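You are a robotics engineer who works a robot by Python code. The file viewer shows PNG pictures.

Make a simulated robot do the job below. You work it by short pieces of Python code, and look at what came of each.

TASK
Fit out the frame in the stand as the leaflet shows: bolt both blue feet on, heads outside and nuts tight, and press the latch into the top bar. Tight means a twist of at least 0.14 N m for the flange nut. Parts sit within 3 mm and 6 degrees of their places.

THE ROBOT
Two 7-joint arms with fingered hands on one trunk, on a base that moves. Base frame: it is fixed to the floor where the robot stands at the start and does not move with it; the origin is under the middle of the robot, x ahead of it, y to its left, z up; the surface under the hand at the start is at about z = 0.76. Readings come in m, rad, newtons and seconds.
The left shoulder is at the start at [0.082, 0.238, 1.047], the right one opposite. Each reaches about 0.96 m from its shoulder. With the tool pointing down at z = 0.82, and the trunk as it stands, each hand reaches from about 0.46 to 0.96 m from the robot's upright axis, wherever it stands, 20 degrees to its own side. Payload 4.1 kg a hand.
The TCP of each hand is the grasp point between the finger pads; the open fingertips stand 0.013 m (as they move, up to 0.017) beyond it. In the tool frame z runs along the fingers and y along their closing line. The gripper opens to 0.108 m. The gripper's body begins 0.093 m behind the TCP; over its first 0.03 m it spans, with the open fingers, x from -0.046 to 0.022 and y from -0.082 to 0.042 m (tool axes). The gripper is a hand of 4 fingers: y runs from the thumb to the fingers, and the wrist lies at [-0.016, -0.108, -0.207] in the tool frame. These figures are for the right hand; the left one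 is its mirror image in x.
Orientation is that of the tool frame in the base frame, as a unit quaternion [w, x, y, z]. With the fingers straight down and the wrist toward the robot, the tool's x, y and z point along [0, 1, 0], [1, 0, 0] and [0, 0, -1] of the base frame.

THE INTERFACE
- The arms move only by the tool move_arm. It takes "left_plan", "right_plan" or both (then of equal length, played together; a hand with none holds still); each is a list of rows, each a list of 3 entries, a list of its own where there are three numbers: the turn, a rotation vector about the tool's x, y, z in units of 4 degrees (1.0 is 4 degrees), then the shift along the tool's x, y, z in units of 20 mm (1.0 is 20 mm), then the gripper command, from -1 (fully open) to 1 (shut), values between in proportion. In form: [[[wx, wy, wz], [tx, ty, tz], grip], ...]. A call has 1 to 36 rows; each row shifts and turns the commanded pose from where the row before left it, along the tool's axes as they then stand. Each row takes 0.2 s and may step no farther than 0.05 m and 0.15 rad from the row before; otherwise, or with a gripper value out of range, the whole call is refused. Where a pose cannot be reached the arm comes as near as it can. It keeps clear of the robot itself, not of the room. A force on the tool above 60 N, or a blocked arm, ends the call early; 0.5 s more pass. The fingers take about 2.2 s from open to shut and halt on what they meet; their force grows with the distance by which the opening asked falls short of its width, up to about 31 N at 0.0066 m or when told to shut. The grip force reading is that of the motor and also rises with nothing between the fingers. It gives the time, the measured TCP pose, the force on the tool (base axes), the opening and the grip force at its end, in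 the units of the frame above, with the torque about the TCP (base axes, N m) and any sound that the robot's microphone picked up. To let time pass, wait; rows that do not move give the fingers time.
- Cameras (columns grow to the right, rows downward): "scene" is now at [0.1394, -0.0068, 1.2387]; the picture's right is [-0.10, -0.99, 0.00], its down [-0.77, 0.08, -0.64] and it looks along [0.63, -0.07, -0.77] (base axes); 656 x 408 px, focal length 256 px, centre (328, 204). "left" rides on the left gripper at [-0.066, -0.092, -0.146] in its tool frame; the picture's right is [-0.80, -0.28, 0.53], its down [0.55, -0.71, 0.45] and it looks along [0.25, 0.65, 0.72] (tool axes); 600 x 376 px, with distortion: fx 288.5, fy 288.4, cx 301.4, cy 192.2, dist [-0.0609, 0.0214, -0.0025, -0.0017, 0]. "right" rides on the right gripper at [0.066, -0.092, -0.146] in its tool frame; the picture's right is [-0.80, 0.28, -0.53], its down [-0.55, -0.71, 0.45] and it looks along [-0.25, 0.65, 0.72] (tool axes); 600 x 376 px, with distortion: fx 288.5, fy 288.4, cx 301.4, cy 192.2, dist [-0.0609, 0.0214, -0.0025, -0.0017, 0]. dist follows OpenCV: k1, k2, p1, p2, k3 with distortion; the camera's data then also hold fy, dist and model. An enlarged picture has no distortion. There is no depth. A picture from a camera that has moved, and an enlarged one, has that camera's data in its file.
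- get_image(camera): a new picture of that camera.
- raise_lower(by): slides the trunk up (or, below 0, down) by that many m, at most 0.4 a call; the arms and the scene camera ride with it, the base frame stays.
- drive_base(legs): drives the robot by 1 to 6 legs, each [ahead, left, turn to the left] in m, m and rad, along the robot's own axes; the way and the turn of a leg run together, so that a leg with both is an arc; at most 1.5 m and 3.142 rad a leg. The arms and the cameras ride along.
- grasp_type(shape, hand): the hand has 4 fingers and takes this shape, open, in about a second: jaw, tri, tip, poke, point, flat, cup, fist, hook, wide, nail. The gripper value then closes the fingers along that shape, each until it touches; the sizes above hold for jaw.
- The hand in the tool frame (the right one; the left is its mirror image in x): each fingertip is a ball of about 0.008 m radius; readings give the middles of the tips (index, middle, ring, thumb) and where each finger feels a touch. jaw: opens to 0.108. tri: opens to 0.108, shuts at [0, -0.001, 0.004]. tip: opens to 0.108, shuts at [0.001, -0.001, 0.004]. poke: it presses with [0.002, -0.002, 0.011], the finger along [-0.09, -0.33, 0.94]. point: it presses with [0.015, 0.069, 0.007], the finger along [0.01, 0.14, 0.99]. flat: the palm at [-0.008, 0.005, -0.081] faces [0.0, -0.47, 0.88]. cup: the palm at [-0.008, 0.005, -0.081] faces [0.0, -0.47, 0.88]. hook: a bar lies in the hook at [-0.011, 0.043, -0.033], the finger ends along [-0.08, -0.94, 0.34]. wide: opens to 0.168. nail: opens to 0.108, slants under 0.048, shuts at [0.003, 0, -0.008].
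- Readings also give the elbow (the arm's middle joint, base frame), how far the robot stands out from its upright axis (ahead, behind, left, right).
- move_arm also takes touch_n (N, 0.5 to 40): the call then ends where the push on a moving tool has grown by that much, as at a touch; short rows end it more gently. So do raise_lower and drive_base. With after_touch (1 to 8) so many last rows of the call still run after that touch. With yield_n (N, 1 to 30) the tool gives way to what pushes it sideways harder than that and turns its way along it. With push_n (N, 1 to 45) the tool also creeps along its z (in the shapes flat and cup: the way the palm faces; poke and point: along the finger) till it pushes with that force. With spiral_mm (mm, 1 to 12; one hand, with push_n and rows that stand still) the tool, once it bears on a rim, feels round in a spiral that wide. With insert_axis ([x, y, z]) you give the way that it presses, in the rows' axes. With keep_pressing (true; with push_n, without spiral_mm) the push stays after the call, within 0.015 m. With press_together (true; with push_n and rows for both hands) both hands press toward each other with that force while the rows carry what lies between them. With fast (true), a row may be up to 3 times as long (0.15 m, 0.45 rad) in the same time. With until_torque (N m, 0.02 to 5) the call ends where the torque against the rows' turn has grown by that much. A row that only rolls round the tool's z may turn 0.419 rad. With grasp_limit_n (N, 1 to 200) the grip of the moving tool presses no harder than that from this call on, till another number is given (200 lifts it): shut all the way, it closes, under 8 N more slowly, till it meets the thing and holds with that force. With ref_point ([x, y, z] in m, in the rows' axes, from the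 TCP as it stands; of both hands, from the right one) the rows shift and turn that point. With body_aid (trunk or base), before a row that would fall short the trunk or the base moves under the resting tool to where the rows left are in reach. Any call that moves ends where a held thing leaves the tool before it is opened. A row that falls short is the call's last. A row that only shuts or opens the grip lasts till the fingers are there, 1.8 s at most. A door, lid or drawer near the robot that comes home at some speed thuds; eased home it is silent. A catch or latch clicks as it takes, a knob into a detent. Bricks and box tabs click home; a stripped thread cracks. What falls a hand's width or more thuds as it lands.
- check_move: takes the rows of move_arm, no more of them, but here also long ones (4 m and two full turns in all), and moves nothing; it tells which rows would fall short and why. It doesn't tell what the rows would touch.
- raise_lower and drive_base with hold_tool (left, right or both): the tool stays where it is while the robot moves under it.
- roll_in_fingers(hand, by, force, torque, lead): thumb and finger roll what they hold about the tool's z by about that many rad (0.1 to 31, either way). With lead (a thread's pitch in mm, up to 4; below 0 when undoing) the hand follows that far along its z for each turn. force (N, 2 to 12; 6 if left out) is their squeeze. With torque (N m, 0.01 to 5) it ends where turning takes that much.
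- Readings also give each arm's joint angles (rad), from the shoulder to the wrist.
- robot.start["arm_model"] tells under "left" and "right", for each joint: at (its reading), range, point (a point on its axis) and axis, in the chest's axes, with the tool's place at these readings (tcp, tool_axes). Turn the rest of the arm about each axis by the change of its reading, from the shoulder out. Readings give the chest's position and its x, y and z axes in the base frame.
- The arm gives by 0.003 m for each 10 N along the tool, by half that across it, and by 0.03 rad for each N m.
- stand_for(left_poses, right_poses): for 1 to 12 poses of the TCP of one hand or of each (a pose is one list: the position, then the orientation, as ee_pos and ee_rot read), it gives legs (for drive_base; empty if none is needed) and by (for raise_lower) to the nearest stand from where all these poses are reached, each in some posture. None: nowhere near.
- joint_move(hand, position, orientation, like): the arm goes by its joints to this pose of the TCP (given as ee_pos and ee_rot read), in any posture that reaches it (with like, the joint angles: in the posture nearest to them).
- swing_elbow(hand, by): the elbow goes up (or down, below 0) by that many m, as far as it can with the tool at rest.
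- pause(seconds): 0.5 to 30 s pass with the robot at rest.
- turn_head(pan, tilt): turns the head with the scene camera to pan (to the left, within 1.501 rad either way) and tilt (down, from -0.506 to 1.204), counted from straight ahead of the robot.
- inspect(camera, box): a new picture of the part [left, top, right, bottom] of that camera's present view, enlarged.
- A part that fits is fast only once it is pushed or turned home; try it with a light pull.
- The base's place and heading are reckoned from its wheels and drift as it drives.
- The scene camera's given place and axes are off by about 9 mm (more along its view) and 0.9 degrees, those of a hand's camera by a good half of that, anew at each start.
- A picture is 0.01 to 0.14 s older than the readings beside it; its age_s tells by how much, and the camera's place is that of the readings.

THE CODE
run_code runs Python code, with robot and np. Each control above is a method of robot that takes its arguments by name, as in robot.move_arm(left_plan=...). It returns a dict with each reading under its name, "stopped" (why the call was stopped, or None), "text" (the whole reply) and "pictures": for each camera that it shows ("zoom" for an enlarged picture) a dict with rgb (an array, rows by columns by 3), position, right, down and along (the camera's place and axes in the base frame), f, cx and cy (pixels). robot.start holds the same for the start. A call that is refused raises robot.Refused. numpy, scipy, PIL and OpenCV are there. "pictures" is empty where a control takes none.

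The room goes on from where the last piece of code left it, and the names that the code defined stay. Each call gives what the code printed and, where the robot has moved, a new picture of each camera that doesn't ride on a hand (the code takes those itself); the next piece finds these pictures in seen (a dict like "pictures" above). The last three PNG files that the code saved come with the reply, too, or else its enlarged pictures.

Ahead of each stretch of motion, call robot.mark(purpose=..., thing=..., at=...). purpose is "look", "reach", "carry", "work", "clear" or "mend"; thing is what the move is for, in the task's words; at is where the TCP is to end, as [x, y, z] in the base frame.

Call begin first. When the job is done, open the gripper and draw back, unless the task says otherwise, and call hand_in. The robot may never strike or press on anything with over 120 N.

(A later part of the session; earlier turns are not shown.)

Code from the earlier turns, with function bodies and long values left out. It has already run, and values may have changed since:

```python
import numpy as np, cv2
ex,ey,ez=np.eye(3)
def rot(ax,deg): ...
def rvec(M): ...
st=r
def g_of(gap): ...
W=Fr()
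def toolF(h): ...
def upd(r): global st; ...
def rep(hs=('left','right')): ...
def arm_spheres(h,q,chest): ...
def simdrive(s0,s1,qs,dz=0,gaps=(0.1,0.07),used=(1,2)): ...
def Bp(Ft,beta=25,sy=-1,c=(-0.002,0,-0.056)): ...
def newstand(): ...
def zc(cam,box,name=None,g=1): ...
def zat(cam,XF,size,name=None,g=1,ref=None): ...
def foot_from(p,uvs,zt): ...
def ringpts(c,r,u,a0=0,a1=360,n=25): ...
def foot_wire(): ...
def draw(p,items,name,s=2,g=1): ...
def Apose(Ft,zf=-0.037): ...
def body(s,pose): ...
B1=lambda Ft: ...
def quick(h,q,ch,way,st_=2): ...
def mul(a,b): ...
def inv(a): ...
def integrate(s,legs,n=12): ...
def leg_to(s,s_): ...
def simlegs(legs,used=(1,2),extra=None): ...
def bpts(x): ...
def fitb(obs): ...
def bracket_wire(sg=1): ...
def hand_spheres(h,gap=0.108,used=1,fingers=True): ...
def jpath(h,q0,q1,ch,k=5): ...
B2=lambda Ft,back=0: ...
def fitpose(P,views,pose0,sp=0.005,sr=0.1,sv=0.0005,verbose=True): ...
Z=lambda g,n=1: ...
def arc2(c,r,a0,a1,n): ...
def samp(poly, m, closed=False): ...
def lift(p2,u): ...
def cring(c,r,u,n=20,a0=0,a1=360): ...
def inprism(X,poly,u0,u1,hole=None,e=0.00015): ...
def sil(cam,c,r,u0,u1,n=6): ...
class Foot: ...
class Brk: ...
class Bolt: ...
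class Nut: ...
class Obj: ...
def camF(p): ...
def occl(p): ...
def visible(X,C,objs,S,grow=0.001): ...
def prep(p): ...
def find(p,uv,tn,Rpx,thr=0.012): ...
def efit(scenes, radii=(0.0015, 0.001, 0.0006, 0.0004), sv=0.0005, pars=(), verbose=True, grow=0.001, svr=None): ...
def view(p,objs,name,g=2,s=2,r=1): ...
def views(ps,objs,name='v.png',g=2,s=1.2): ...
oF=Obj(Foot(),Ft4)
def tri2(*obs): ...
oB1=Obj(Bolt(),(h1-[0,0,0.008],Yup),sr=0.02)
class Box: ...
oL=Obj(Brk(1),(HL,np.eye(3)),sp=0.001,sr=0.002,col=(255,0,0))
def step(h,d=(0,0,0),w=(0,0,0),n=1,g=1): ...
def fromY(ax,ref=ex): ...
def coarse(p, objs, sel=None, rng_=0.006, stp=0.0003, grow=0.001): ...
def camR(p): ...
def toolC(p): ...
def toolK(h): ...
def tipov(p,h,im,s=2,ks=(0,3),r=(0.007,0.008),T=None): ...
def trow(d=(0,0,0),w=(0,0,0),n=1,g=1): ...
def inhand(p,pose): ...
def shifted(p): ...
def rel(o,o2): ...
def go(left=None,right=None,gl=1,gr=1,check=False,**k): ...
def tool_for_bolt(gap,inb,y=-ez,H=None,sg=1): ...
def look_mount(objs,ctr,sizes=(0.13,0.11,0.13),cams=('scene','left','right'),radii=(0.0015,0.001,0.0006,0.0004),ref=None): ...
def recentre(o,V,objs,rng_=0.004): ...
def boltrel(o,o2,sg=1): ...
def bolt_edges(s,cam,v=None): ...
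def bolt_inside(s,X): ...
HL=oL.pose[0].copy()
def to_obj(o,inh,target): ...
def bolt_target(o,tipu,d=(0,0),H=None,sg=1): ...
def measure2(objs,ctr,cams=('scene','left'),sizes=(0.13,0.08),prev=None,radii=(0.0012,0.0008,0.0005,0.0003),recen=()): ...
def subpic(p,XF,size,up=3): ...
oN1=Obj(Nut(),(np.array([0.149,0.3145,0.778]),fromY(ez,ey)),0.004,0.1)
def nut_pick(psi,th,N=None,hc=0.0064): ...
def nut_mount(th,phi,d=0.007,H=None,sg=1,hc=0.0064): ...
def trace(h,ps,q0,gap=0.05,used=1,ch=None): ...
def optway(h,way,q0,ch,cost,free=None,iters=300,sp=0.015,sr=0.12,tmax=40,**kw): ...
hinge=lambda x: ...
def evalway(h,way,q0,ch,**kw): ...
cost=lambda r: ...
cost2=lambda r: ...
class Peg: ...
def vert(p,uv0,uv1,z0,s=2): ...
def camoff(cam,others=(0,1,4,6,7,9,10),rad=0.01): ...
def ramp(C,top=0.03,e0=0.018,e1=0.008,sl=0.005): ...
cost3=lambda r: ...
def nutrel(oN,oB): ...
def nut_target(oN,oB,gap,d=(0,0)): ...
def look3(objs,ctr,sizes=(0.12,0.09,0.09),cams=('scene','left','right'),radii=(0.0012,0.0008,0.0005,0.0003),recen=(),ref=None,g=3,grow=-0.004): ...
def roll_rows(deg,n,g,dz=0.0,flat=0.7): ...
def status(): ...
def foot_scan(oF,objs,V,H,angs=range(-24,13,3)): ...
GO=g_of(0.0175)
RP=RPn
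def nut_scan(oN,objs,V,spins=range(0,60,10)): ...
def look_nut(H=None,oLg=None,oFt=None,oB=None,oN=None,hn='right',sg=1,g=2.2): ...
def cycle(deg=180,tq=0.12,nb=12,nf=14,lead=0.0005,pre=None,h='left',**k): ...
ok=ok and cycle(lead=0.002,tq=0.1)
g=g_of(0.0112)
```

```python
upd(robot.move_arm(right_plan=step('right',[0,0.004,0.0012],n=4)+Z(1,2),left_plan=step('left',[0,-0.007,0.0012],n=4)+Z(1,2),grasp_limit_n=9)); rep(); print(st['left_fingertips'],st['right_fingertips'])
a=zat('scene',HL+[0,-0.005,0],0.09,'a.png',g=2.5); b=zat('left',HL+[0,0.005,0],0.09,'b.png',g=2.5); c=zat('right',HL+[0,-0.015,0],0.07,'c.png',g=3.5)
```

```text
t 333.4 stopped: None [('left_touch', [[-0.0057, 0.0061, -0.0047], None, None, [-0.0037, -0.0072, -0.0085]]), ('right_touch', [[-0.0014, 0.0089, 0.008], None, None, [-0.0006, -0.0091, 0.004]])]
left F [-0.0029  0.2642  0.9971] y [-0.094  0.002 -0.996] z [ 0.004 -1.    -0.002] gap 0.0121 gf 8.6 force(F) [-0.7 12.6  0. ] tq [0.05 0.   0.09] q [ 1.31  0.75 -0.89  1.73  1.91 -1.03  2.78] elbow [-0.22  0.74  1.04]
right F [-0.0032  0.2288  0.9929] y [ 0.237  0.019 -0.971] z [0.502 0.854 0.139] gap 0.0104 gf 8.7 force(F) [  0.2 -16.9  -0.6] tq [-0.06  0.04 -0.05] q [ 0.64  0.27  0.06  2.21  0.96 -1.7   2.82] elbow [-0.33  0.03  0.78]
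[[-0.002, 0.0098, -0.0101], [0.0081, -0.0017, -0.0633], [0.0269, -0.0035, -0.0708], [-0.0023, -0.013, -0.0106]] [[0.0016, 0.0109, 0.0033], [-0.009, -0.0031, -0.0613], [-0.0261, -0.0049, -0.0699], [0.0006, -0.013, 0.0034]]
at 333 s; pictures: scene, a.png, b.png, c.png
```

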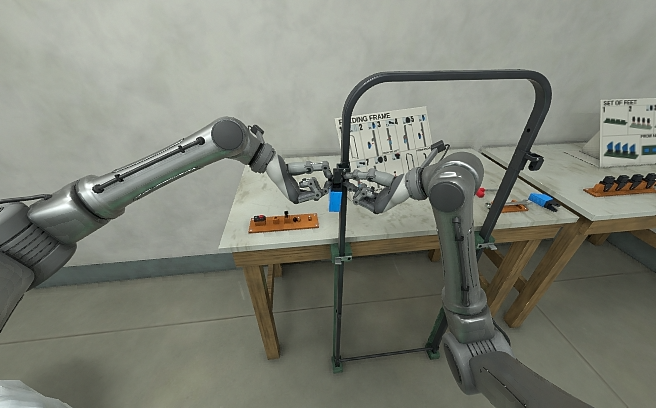

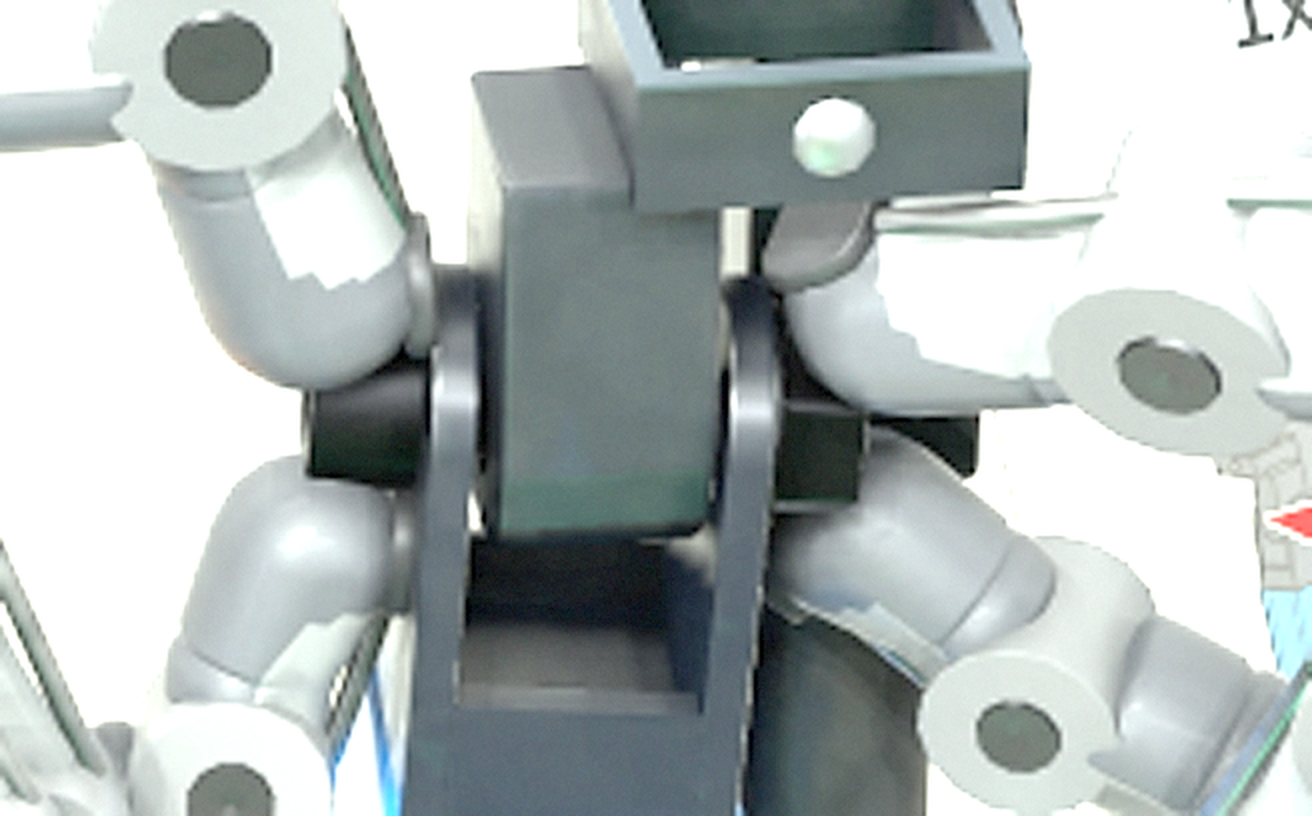

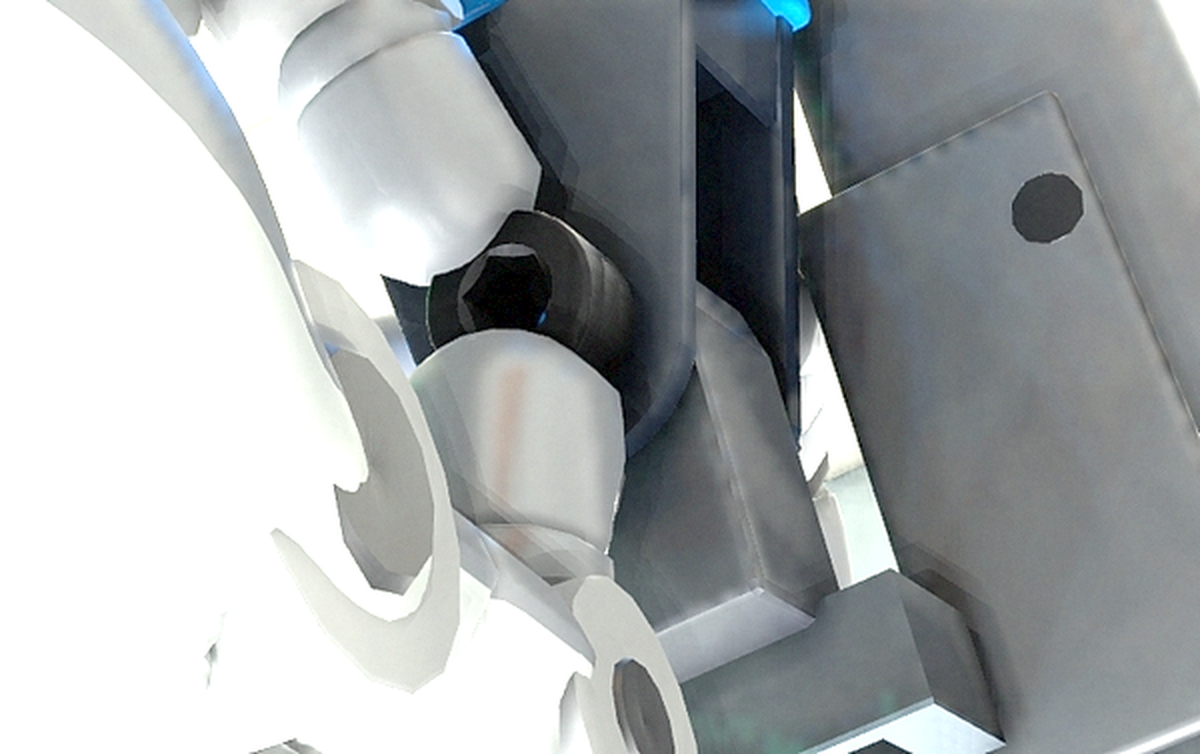

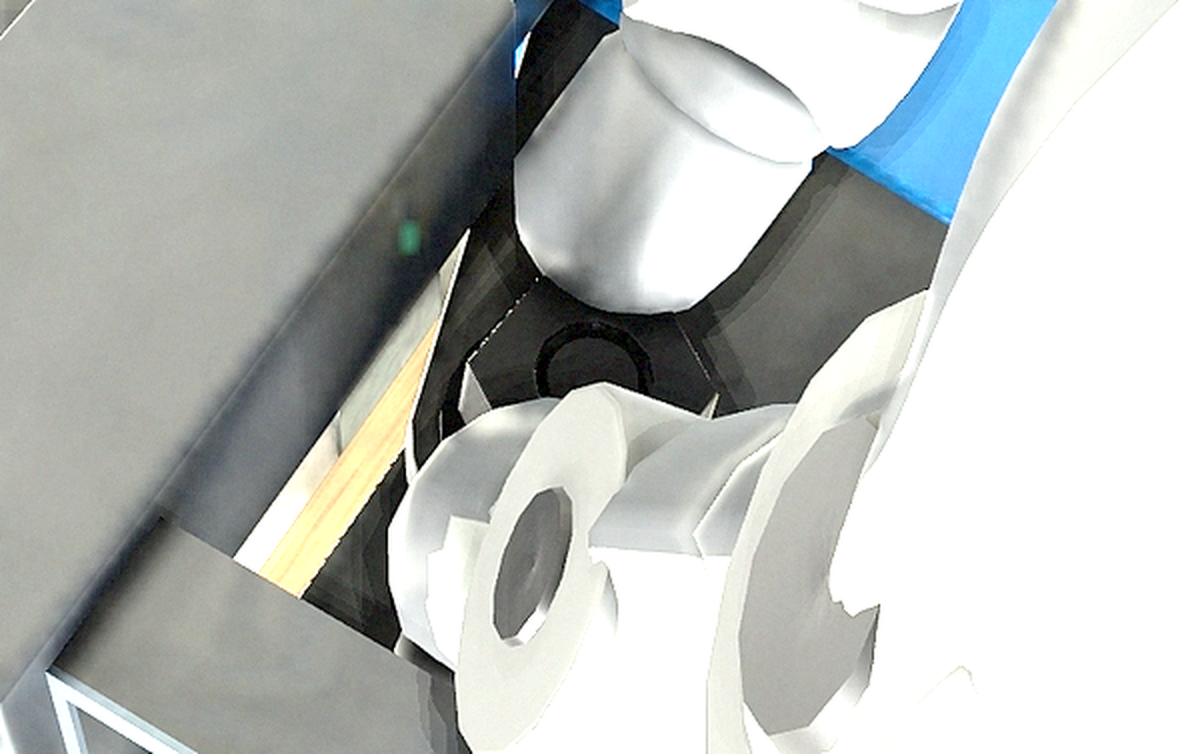

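```python
upd(robot.move_arm(right_plan=step('right',[0,-0.002,0],n=2)+Z(1,3),left_plan=Z(1,5),grasp_limit_n=22)); rep(); print(st['left_fingertips'],st['right_fingertips'])
a=zat('scene',HL+[0,-0.005,0],0.09,'a.png',g=2.5); b=zat('left',HL+[0,0.005,0],0.09,'b.png',g=2.5); c=zat('right',HL+[0,-0.015,0],0.07,'c.png',g=3.5)
```

```text
t 334.8 stopped: None [('left_touch', [[-0.006, 0.0055, -0.0027], None, None, [-0.0055, -0.0071, -0.0016]]), ('right_touch', [[-0.002, 0.0088, 0.0098], None, None, [-0.0008, -0.0092, 0.0028]])]
left F [-0.0035  0.2643  0.9971] y [-0.094  0.001 -0.996] z [ 0.003 -1.    -0.001] gap 0.0102 gf 22.5 force(F) [-2.2 13.4  0.1] tq [ 0.02 -0.    0.09] q [ 1.3   0.75 -0.89  1.73  1.91 -1.03  2.78] elbow [-0.22  0.74  1.04]
right F [-0.0035  0.229   0.9932] y [ 0.238  0.019 -0.971] z [0.499 0.855 0.139] gap 0.0112 gf 8.7 force(F) [  1.  -15.1  -1.6] tq [-0.07  0.01 -0.06] q [ 0.64  0.27  0.06  2.21  0.96 -1.7   2.82] elbow [-0.33  0.03  0.78]
[[-0.002, 0.0098, -0.0101], [0.009, -0.0029, -0.0639], [0.0267, -0.0041, -0.0692], [-0.0017, -0.0106, -0.0089]] [[0.0009, 0.011, 0.004], [-0.0087, -0.0034, -0.0552], [-0.0271, -0.0067, -0.065], [0.0006, -0.013, 0.0034]]
at 335 s; pictures: scene, a.png, b.png, c.png
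```

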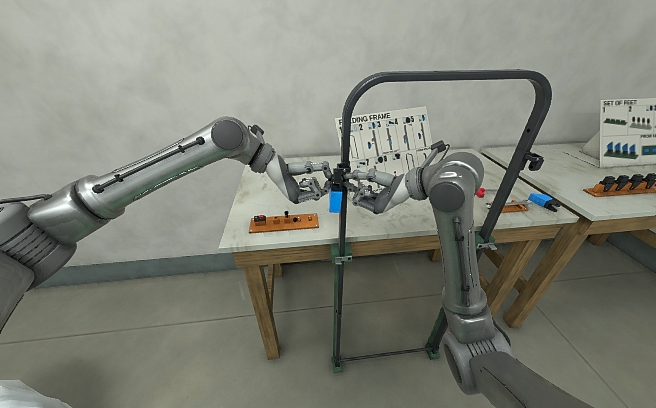

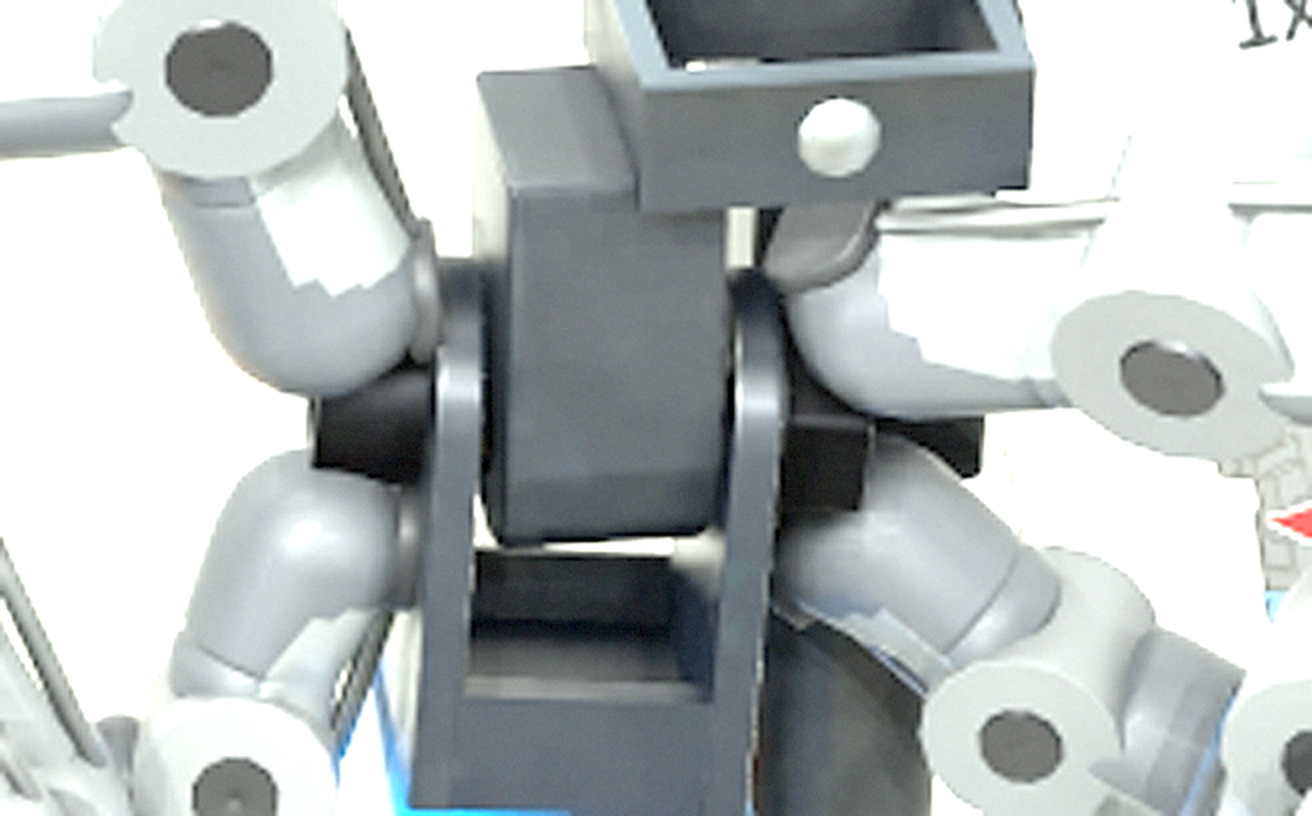

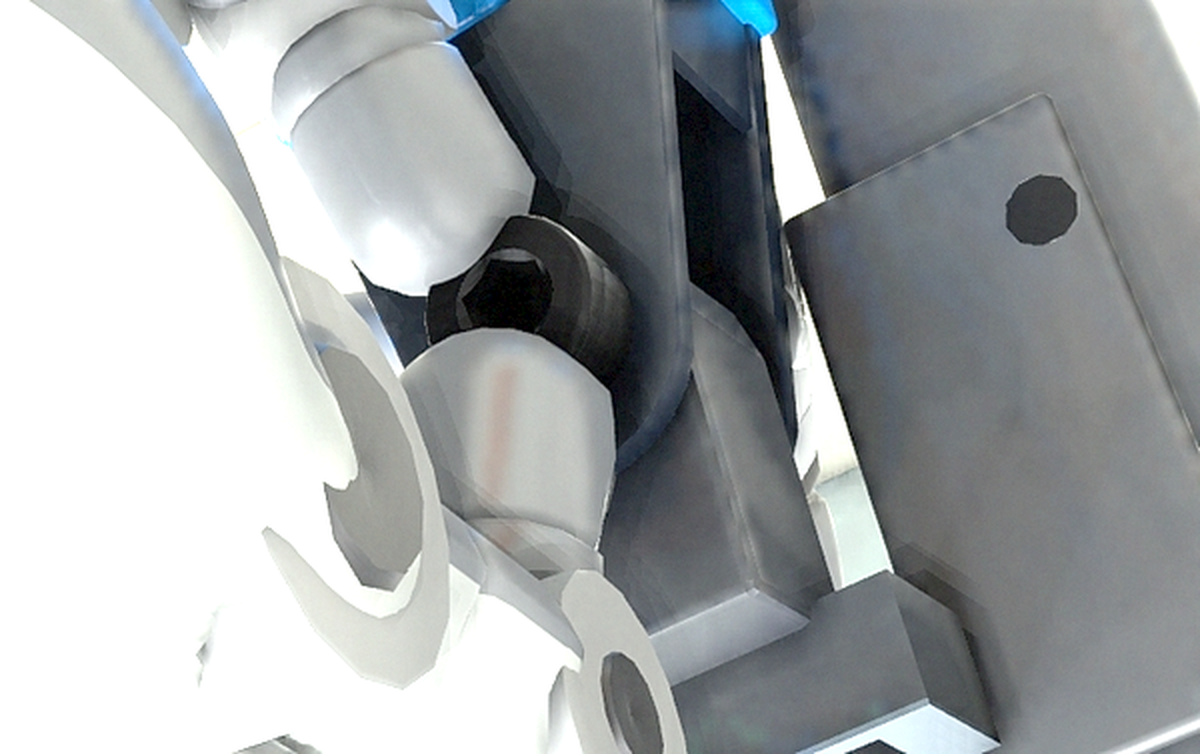

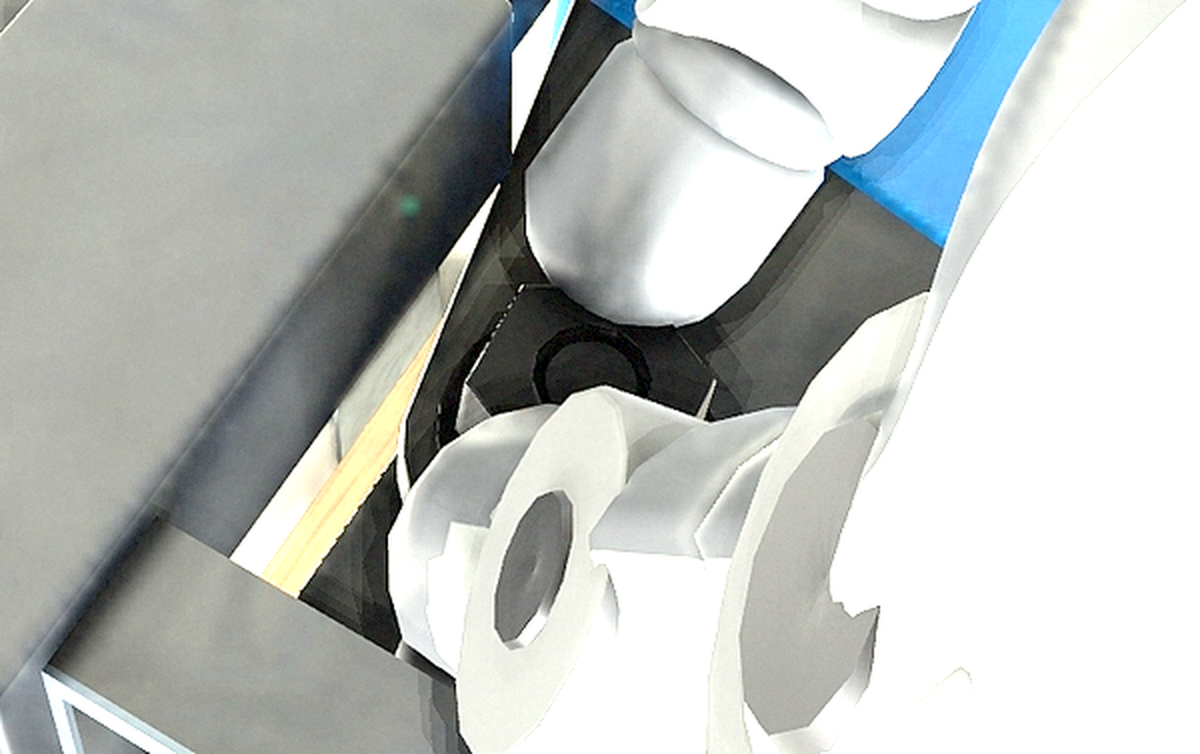

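```python
upd(robot.move_arm(right_plan=Z(1,3),grasp_limit_n=24)); rep(['right']); print([k for k in st if 'mean' in k])
tq=lambda h:float((np.array(st[h+'_torque'])@W.R)[1])
if st['right_grip_force']>15:
    M0=toolF('left')[1]; T0q=(tq('left'),tq('right'))
    upd(robot.move_arm(left_plan=roll_rows(110,18,1,flat=0.9),ref_point=[-0.003,0.0003,0],until_torque=0.2)); rep(); print('turned',np.degrees(rvec(M0.T@toolF('left')[1])),T0q,tq('left'),tq('right'))
a=zat('scene',HL+[0,-0.005,0],0.09,'a.png',g=2.5); b=zat('left',HL+[0,0.005,0],0.09,'b.png',g=2.5); c=zat('right',HL+[0,-0.015,0],0.07,'c.png',g=3.5)
```

```text
t 335.9 stopped: None [('left_touch', [[-0.0075, 0.0058, -0.0038], None, None, [-0.0053, -0.0066, -0.0004]]), ('right_touch', [[-0.0008, 0.0078, 0.0069], None, None, [-0.0019, -0.0064, 0.0036]])]
right F [-0.0035  0.229   0.9928] y [ 0.239  0.016 -0.971] z [0.498 0.856 0.137] gap 0.0111 gf 11.0 force(F) [  0.3 -13.7  -1.6] tq [-0.09  0.01 -0.09] q [ 0.64  0.28  0.06  2.21  0.96 -1.7   2.82] elbow [-0.33  0.04  0.78]
['left_mean force', 'right_mean force']
at 336 s; pictures: scene, a.png, b.png, c.png
```

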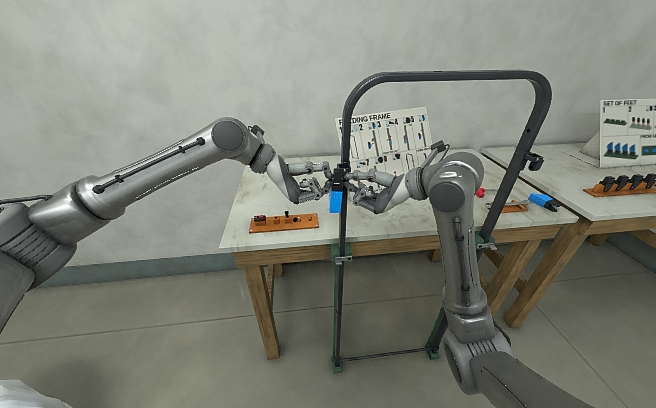

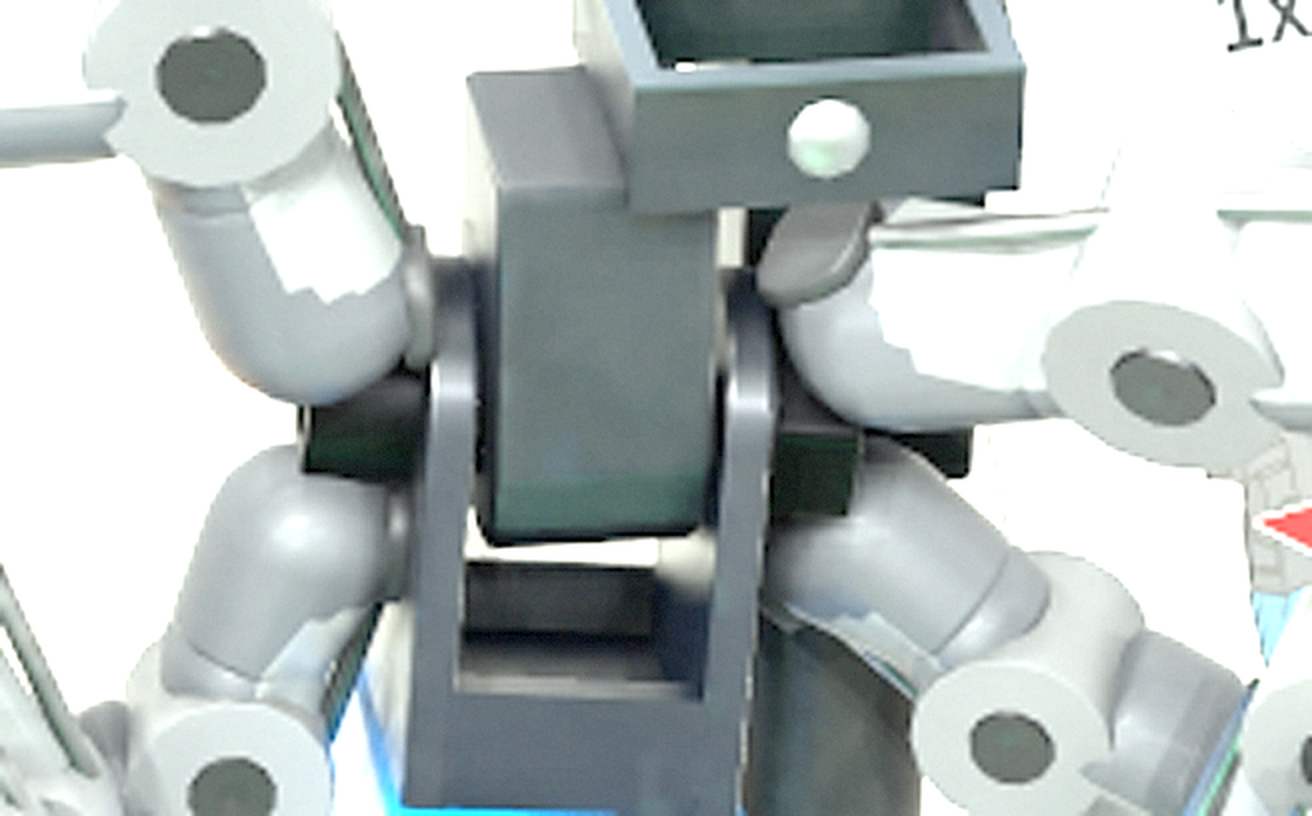

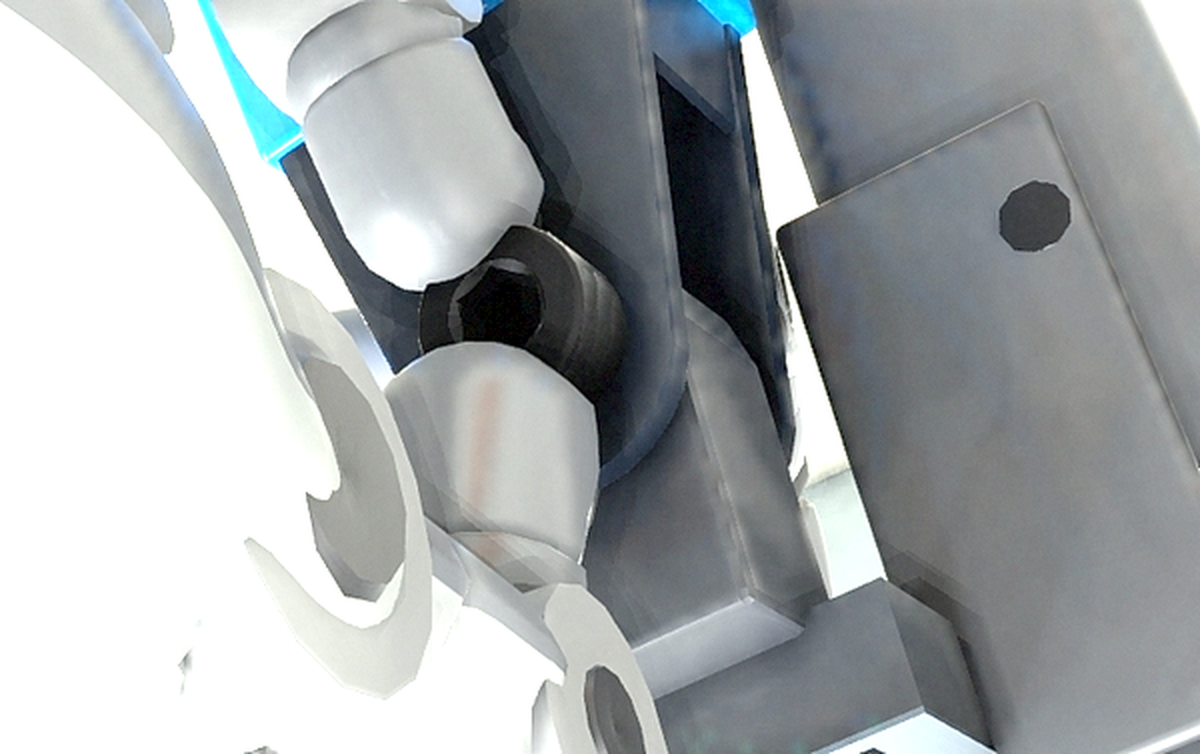

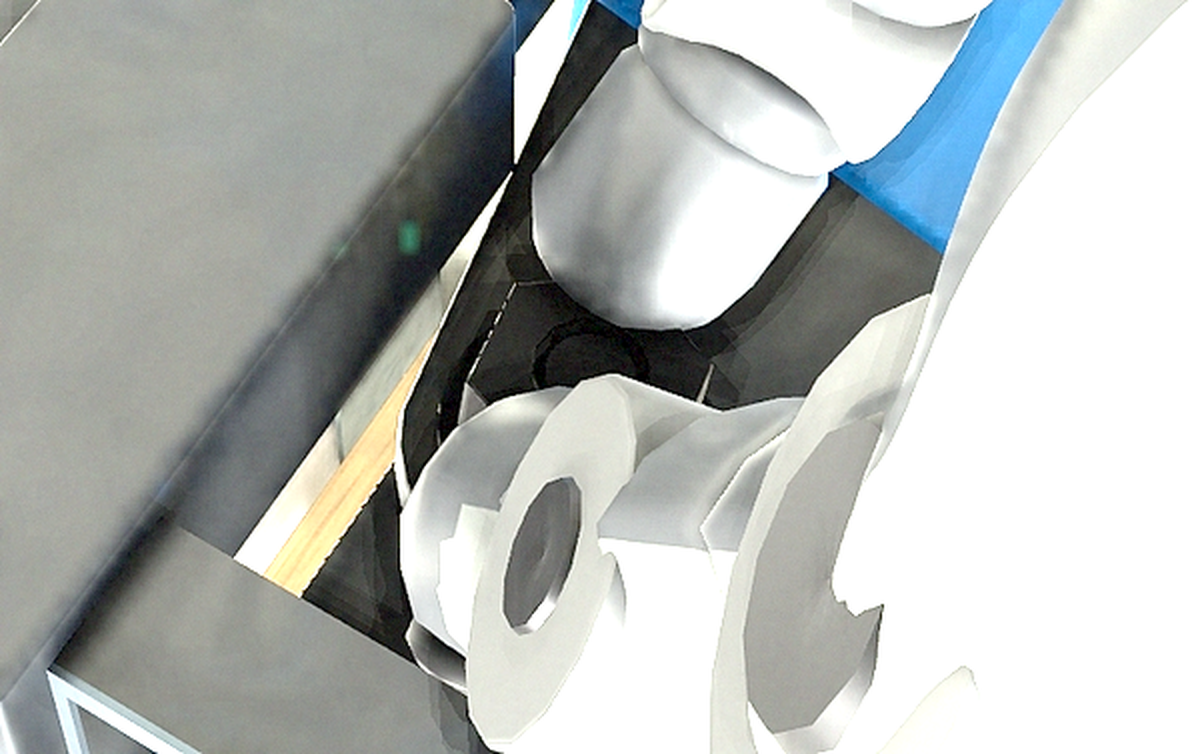

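```python
upd(robot.move_arm(left_plan=step('left',[0.003,0.001,0],n=3)+Z(1,1),grasp_limit_n=8)); rep(); print(st['left_fingertips'],st['right_fingertips'])
a=zat('scene',HL+[0,-0.005,0],0.09,'a.png',g=2.5); b=zat('left',HL+[0,0.005,0],0.09,'b.png',g=2.5); c=zat('right',HL+[0,-0.015,0],0.07,'c.png',g=3.5)
```

```text
t 337.2 stopped: None [('left_touch', [[-0.0047, 0.0049, -0.0037], None, None, [-0.0048, -0.0073, -0.0021]]), ('right_touch', [[-0.001, 0.0069, 0.0074], None, None, [-0.0011, -0.007, 0.0038]])]
left F [-0.0026  0.2644  0.9974] y [-0.094 -0.001 -0.996] z [ 0.004 -1.     0.   ] gap 0.011 gf 8.1 force(F) [-5.1 12.2  0. ] tq [-0.04 -0.02  0.11] q [ 1.3   0.74 -0.89  1.72  1.91 -1.03  2.77] elbow [-0.21  0.74  1.04]
right F [-0.0033  0.229   0.9932] y [ 0.239  0.018 -0.971] z [0.496 0.858 0.138] gap 0.0113 gf 10.6 force(F) [  0.3 -12.3  -1.9] tq [-0.05  0.05  0.  ] q [ 0.64  0.27  0.06  2.21  0.96 -1.7   2.82] elbow [-0.33  0.04  0.78]
[[-0.003, 0.0105, -0.01], [0.0089, -0.0037, -0.0643], [0.0267, -0.0041, -0.0692], [-0.0017, -0.0121, -0.0098]] [[0.001, 0.0115, 0.003], [-0.0089, -0.0043, -0.059], [-0.0268, -0.0079, -0.066], [0.0, -0.0124, 0.0031]]
at 337 s; pictures: scene, a.png, b.png, c.png
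```

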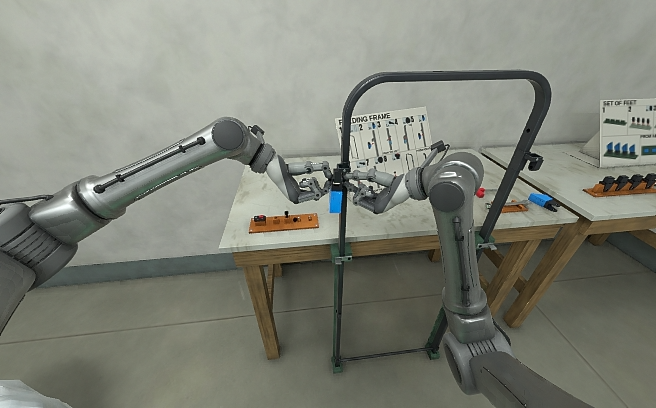

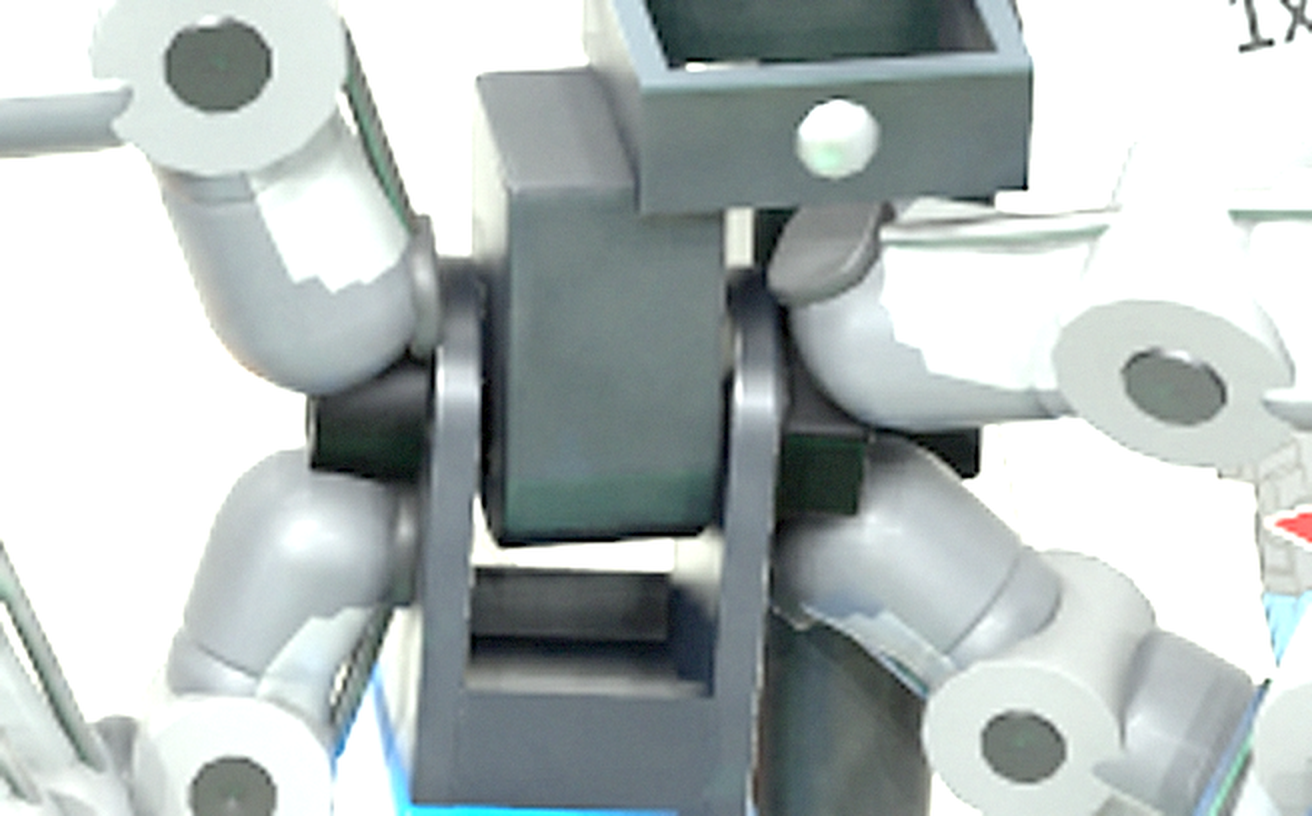

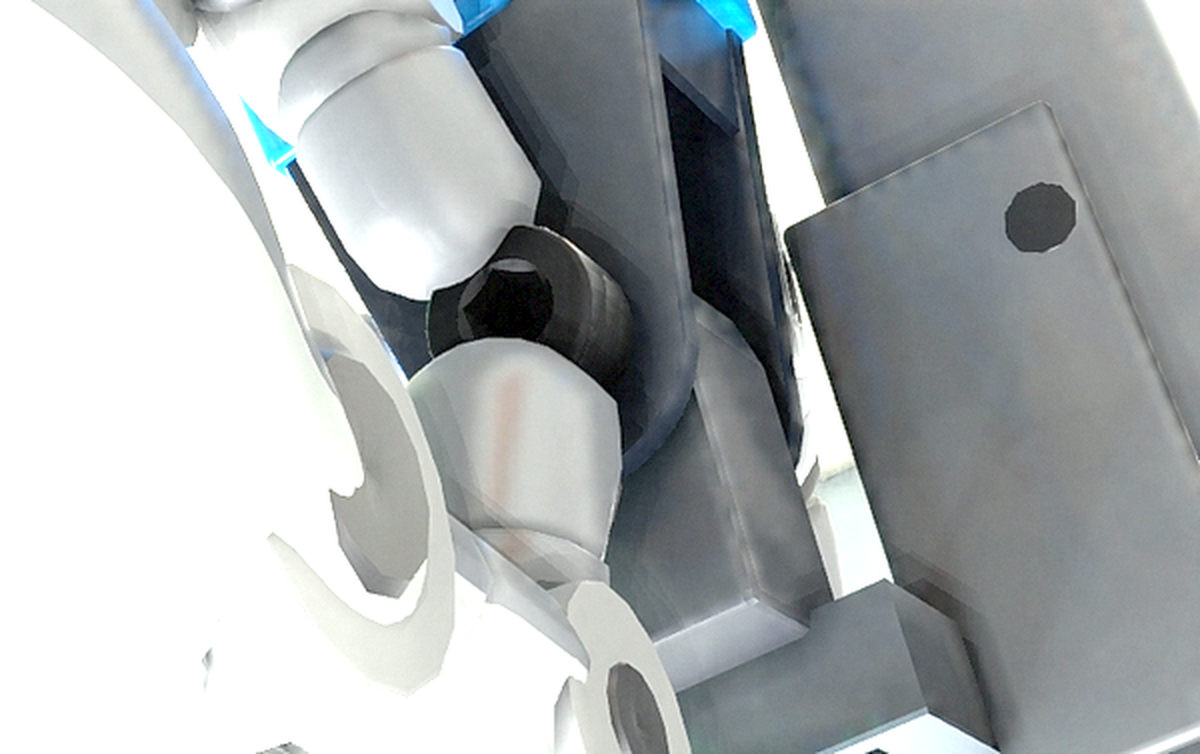

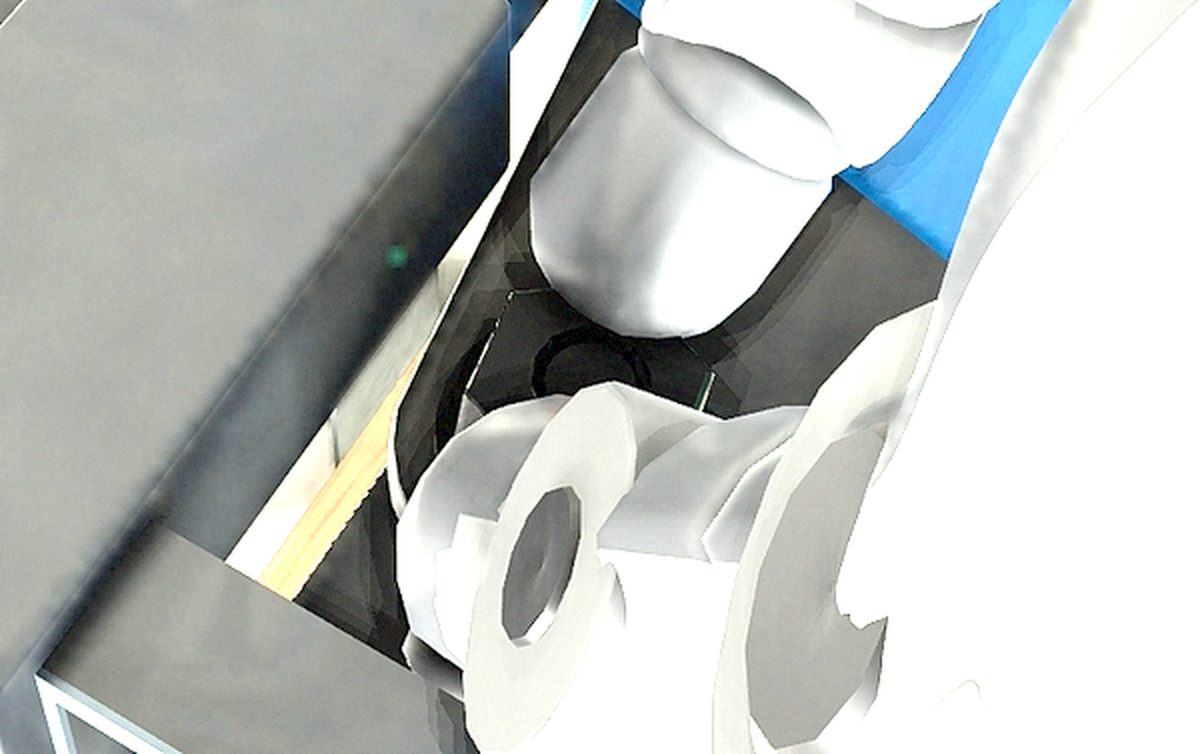

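```python
M0=toolF('left')[1]; T0q=(tq('left'),tq('right'))
upd(robot.move_arm(left_plan=Z(1,2)+roll_rows(70,12,1,flat=0.9),ref_point=[-0.003,0.0,0],until_torque=0.2,grasp_limit_n=22)); rep(); print('turned',np.degrees(rvec(M0.T@toolF('left')[1])),T0q,tq('left'),tq('right'))
a=zat('scene',HL+[0,-0.005,0],0.09,'a.png',g=2.5); b=zat('left',HL+[0,0.005,0],0.09,'b.png',g=2.5); c=zat('right',HL+[0,-0.015,0],0.07,'c.png',g=3.5)
```

```text
t 340.5 stopped: None [('left_touch', [[-0.0047, 0.0054, -0.0058], None, None, [-0.002, -0.0061, -0.0027]]), ('right_touch', [[-0.0019, 0.0077, 0.0058], None, None, [-0.0013, -0.0057, 0.0042]])]
left F [0.0011 0.2628 0.9919] y [ 0.904  0.008 -0.428] z [ 0.008 -1.    -0.   ] gap 0.011 gf 22.2 force(F) [-1.8 10.5 -0.4] tq [-0.08  0.04 -0.09] q [ 0.99  0.7  -0.94  2.01  0.58 -0.64  2.62] elbow [-0.25  0.76  0.92]
right F [-0.0038  0.2291  0.9934] y [ 0.239  0.018 -0.971] z [0.496 0.858 0.138] gap 0.0118 gf 11.3 force(F) [  2. -11.  -2.] tq [-0.04 -0.03 -0.03] q [ 0.64  0.28  0.06  2.21  0.96 -1.7   2.82] elbow [-0.33  0.03  0.78]
turned [-0.1854 -0.2119 70.0295] (-0.02083979475794352, 0.04914897952386232) 0.037906047816632864 -0.03324739073546495
at 340 s; pictures: scene, a.png, b.png, c.png
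```

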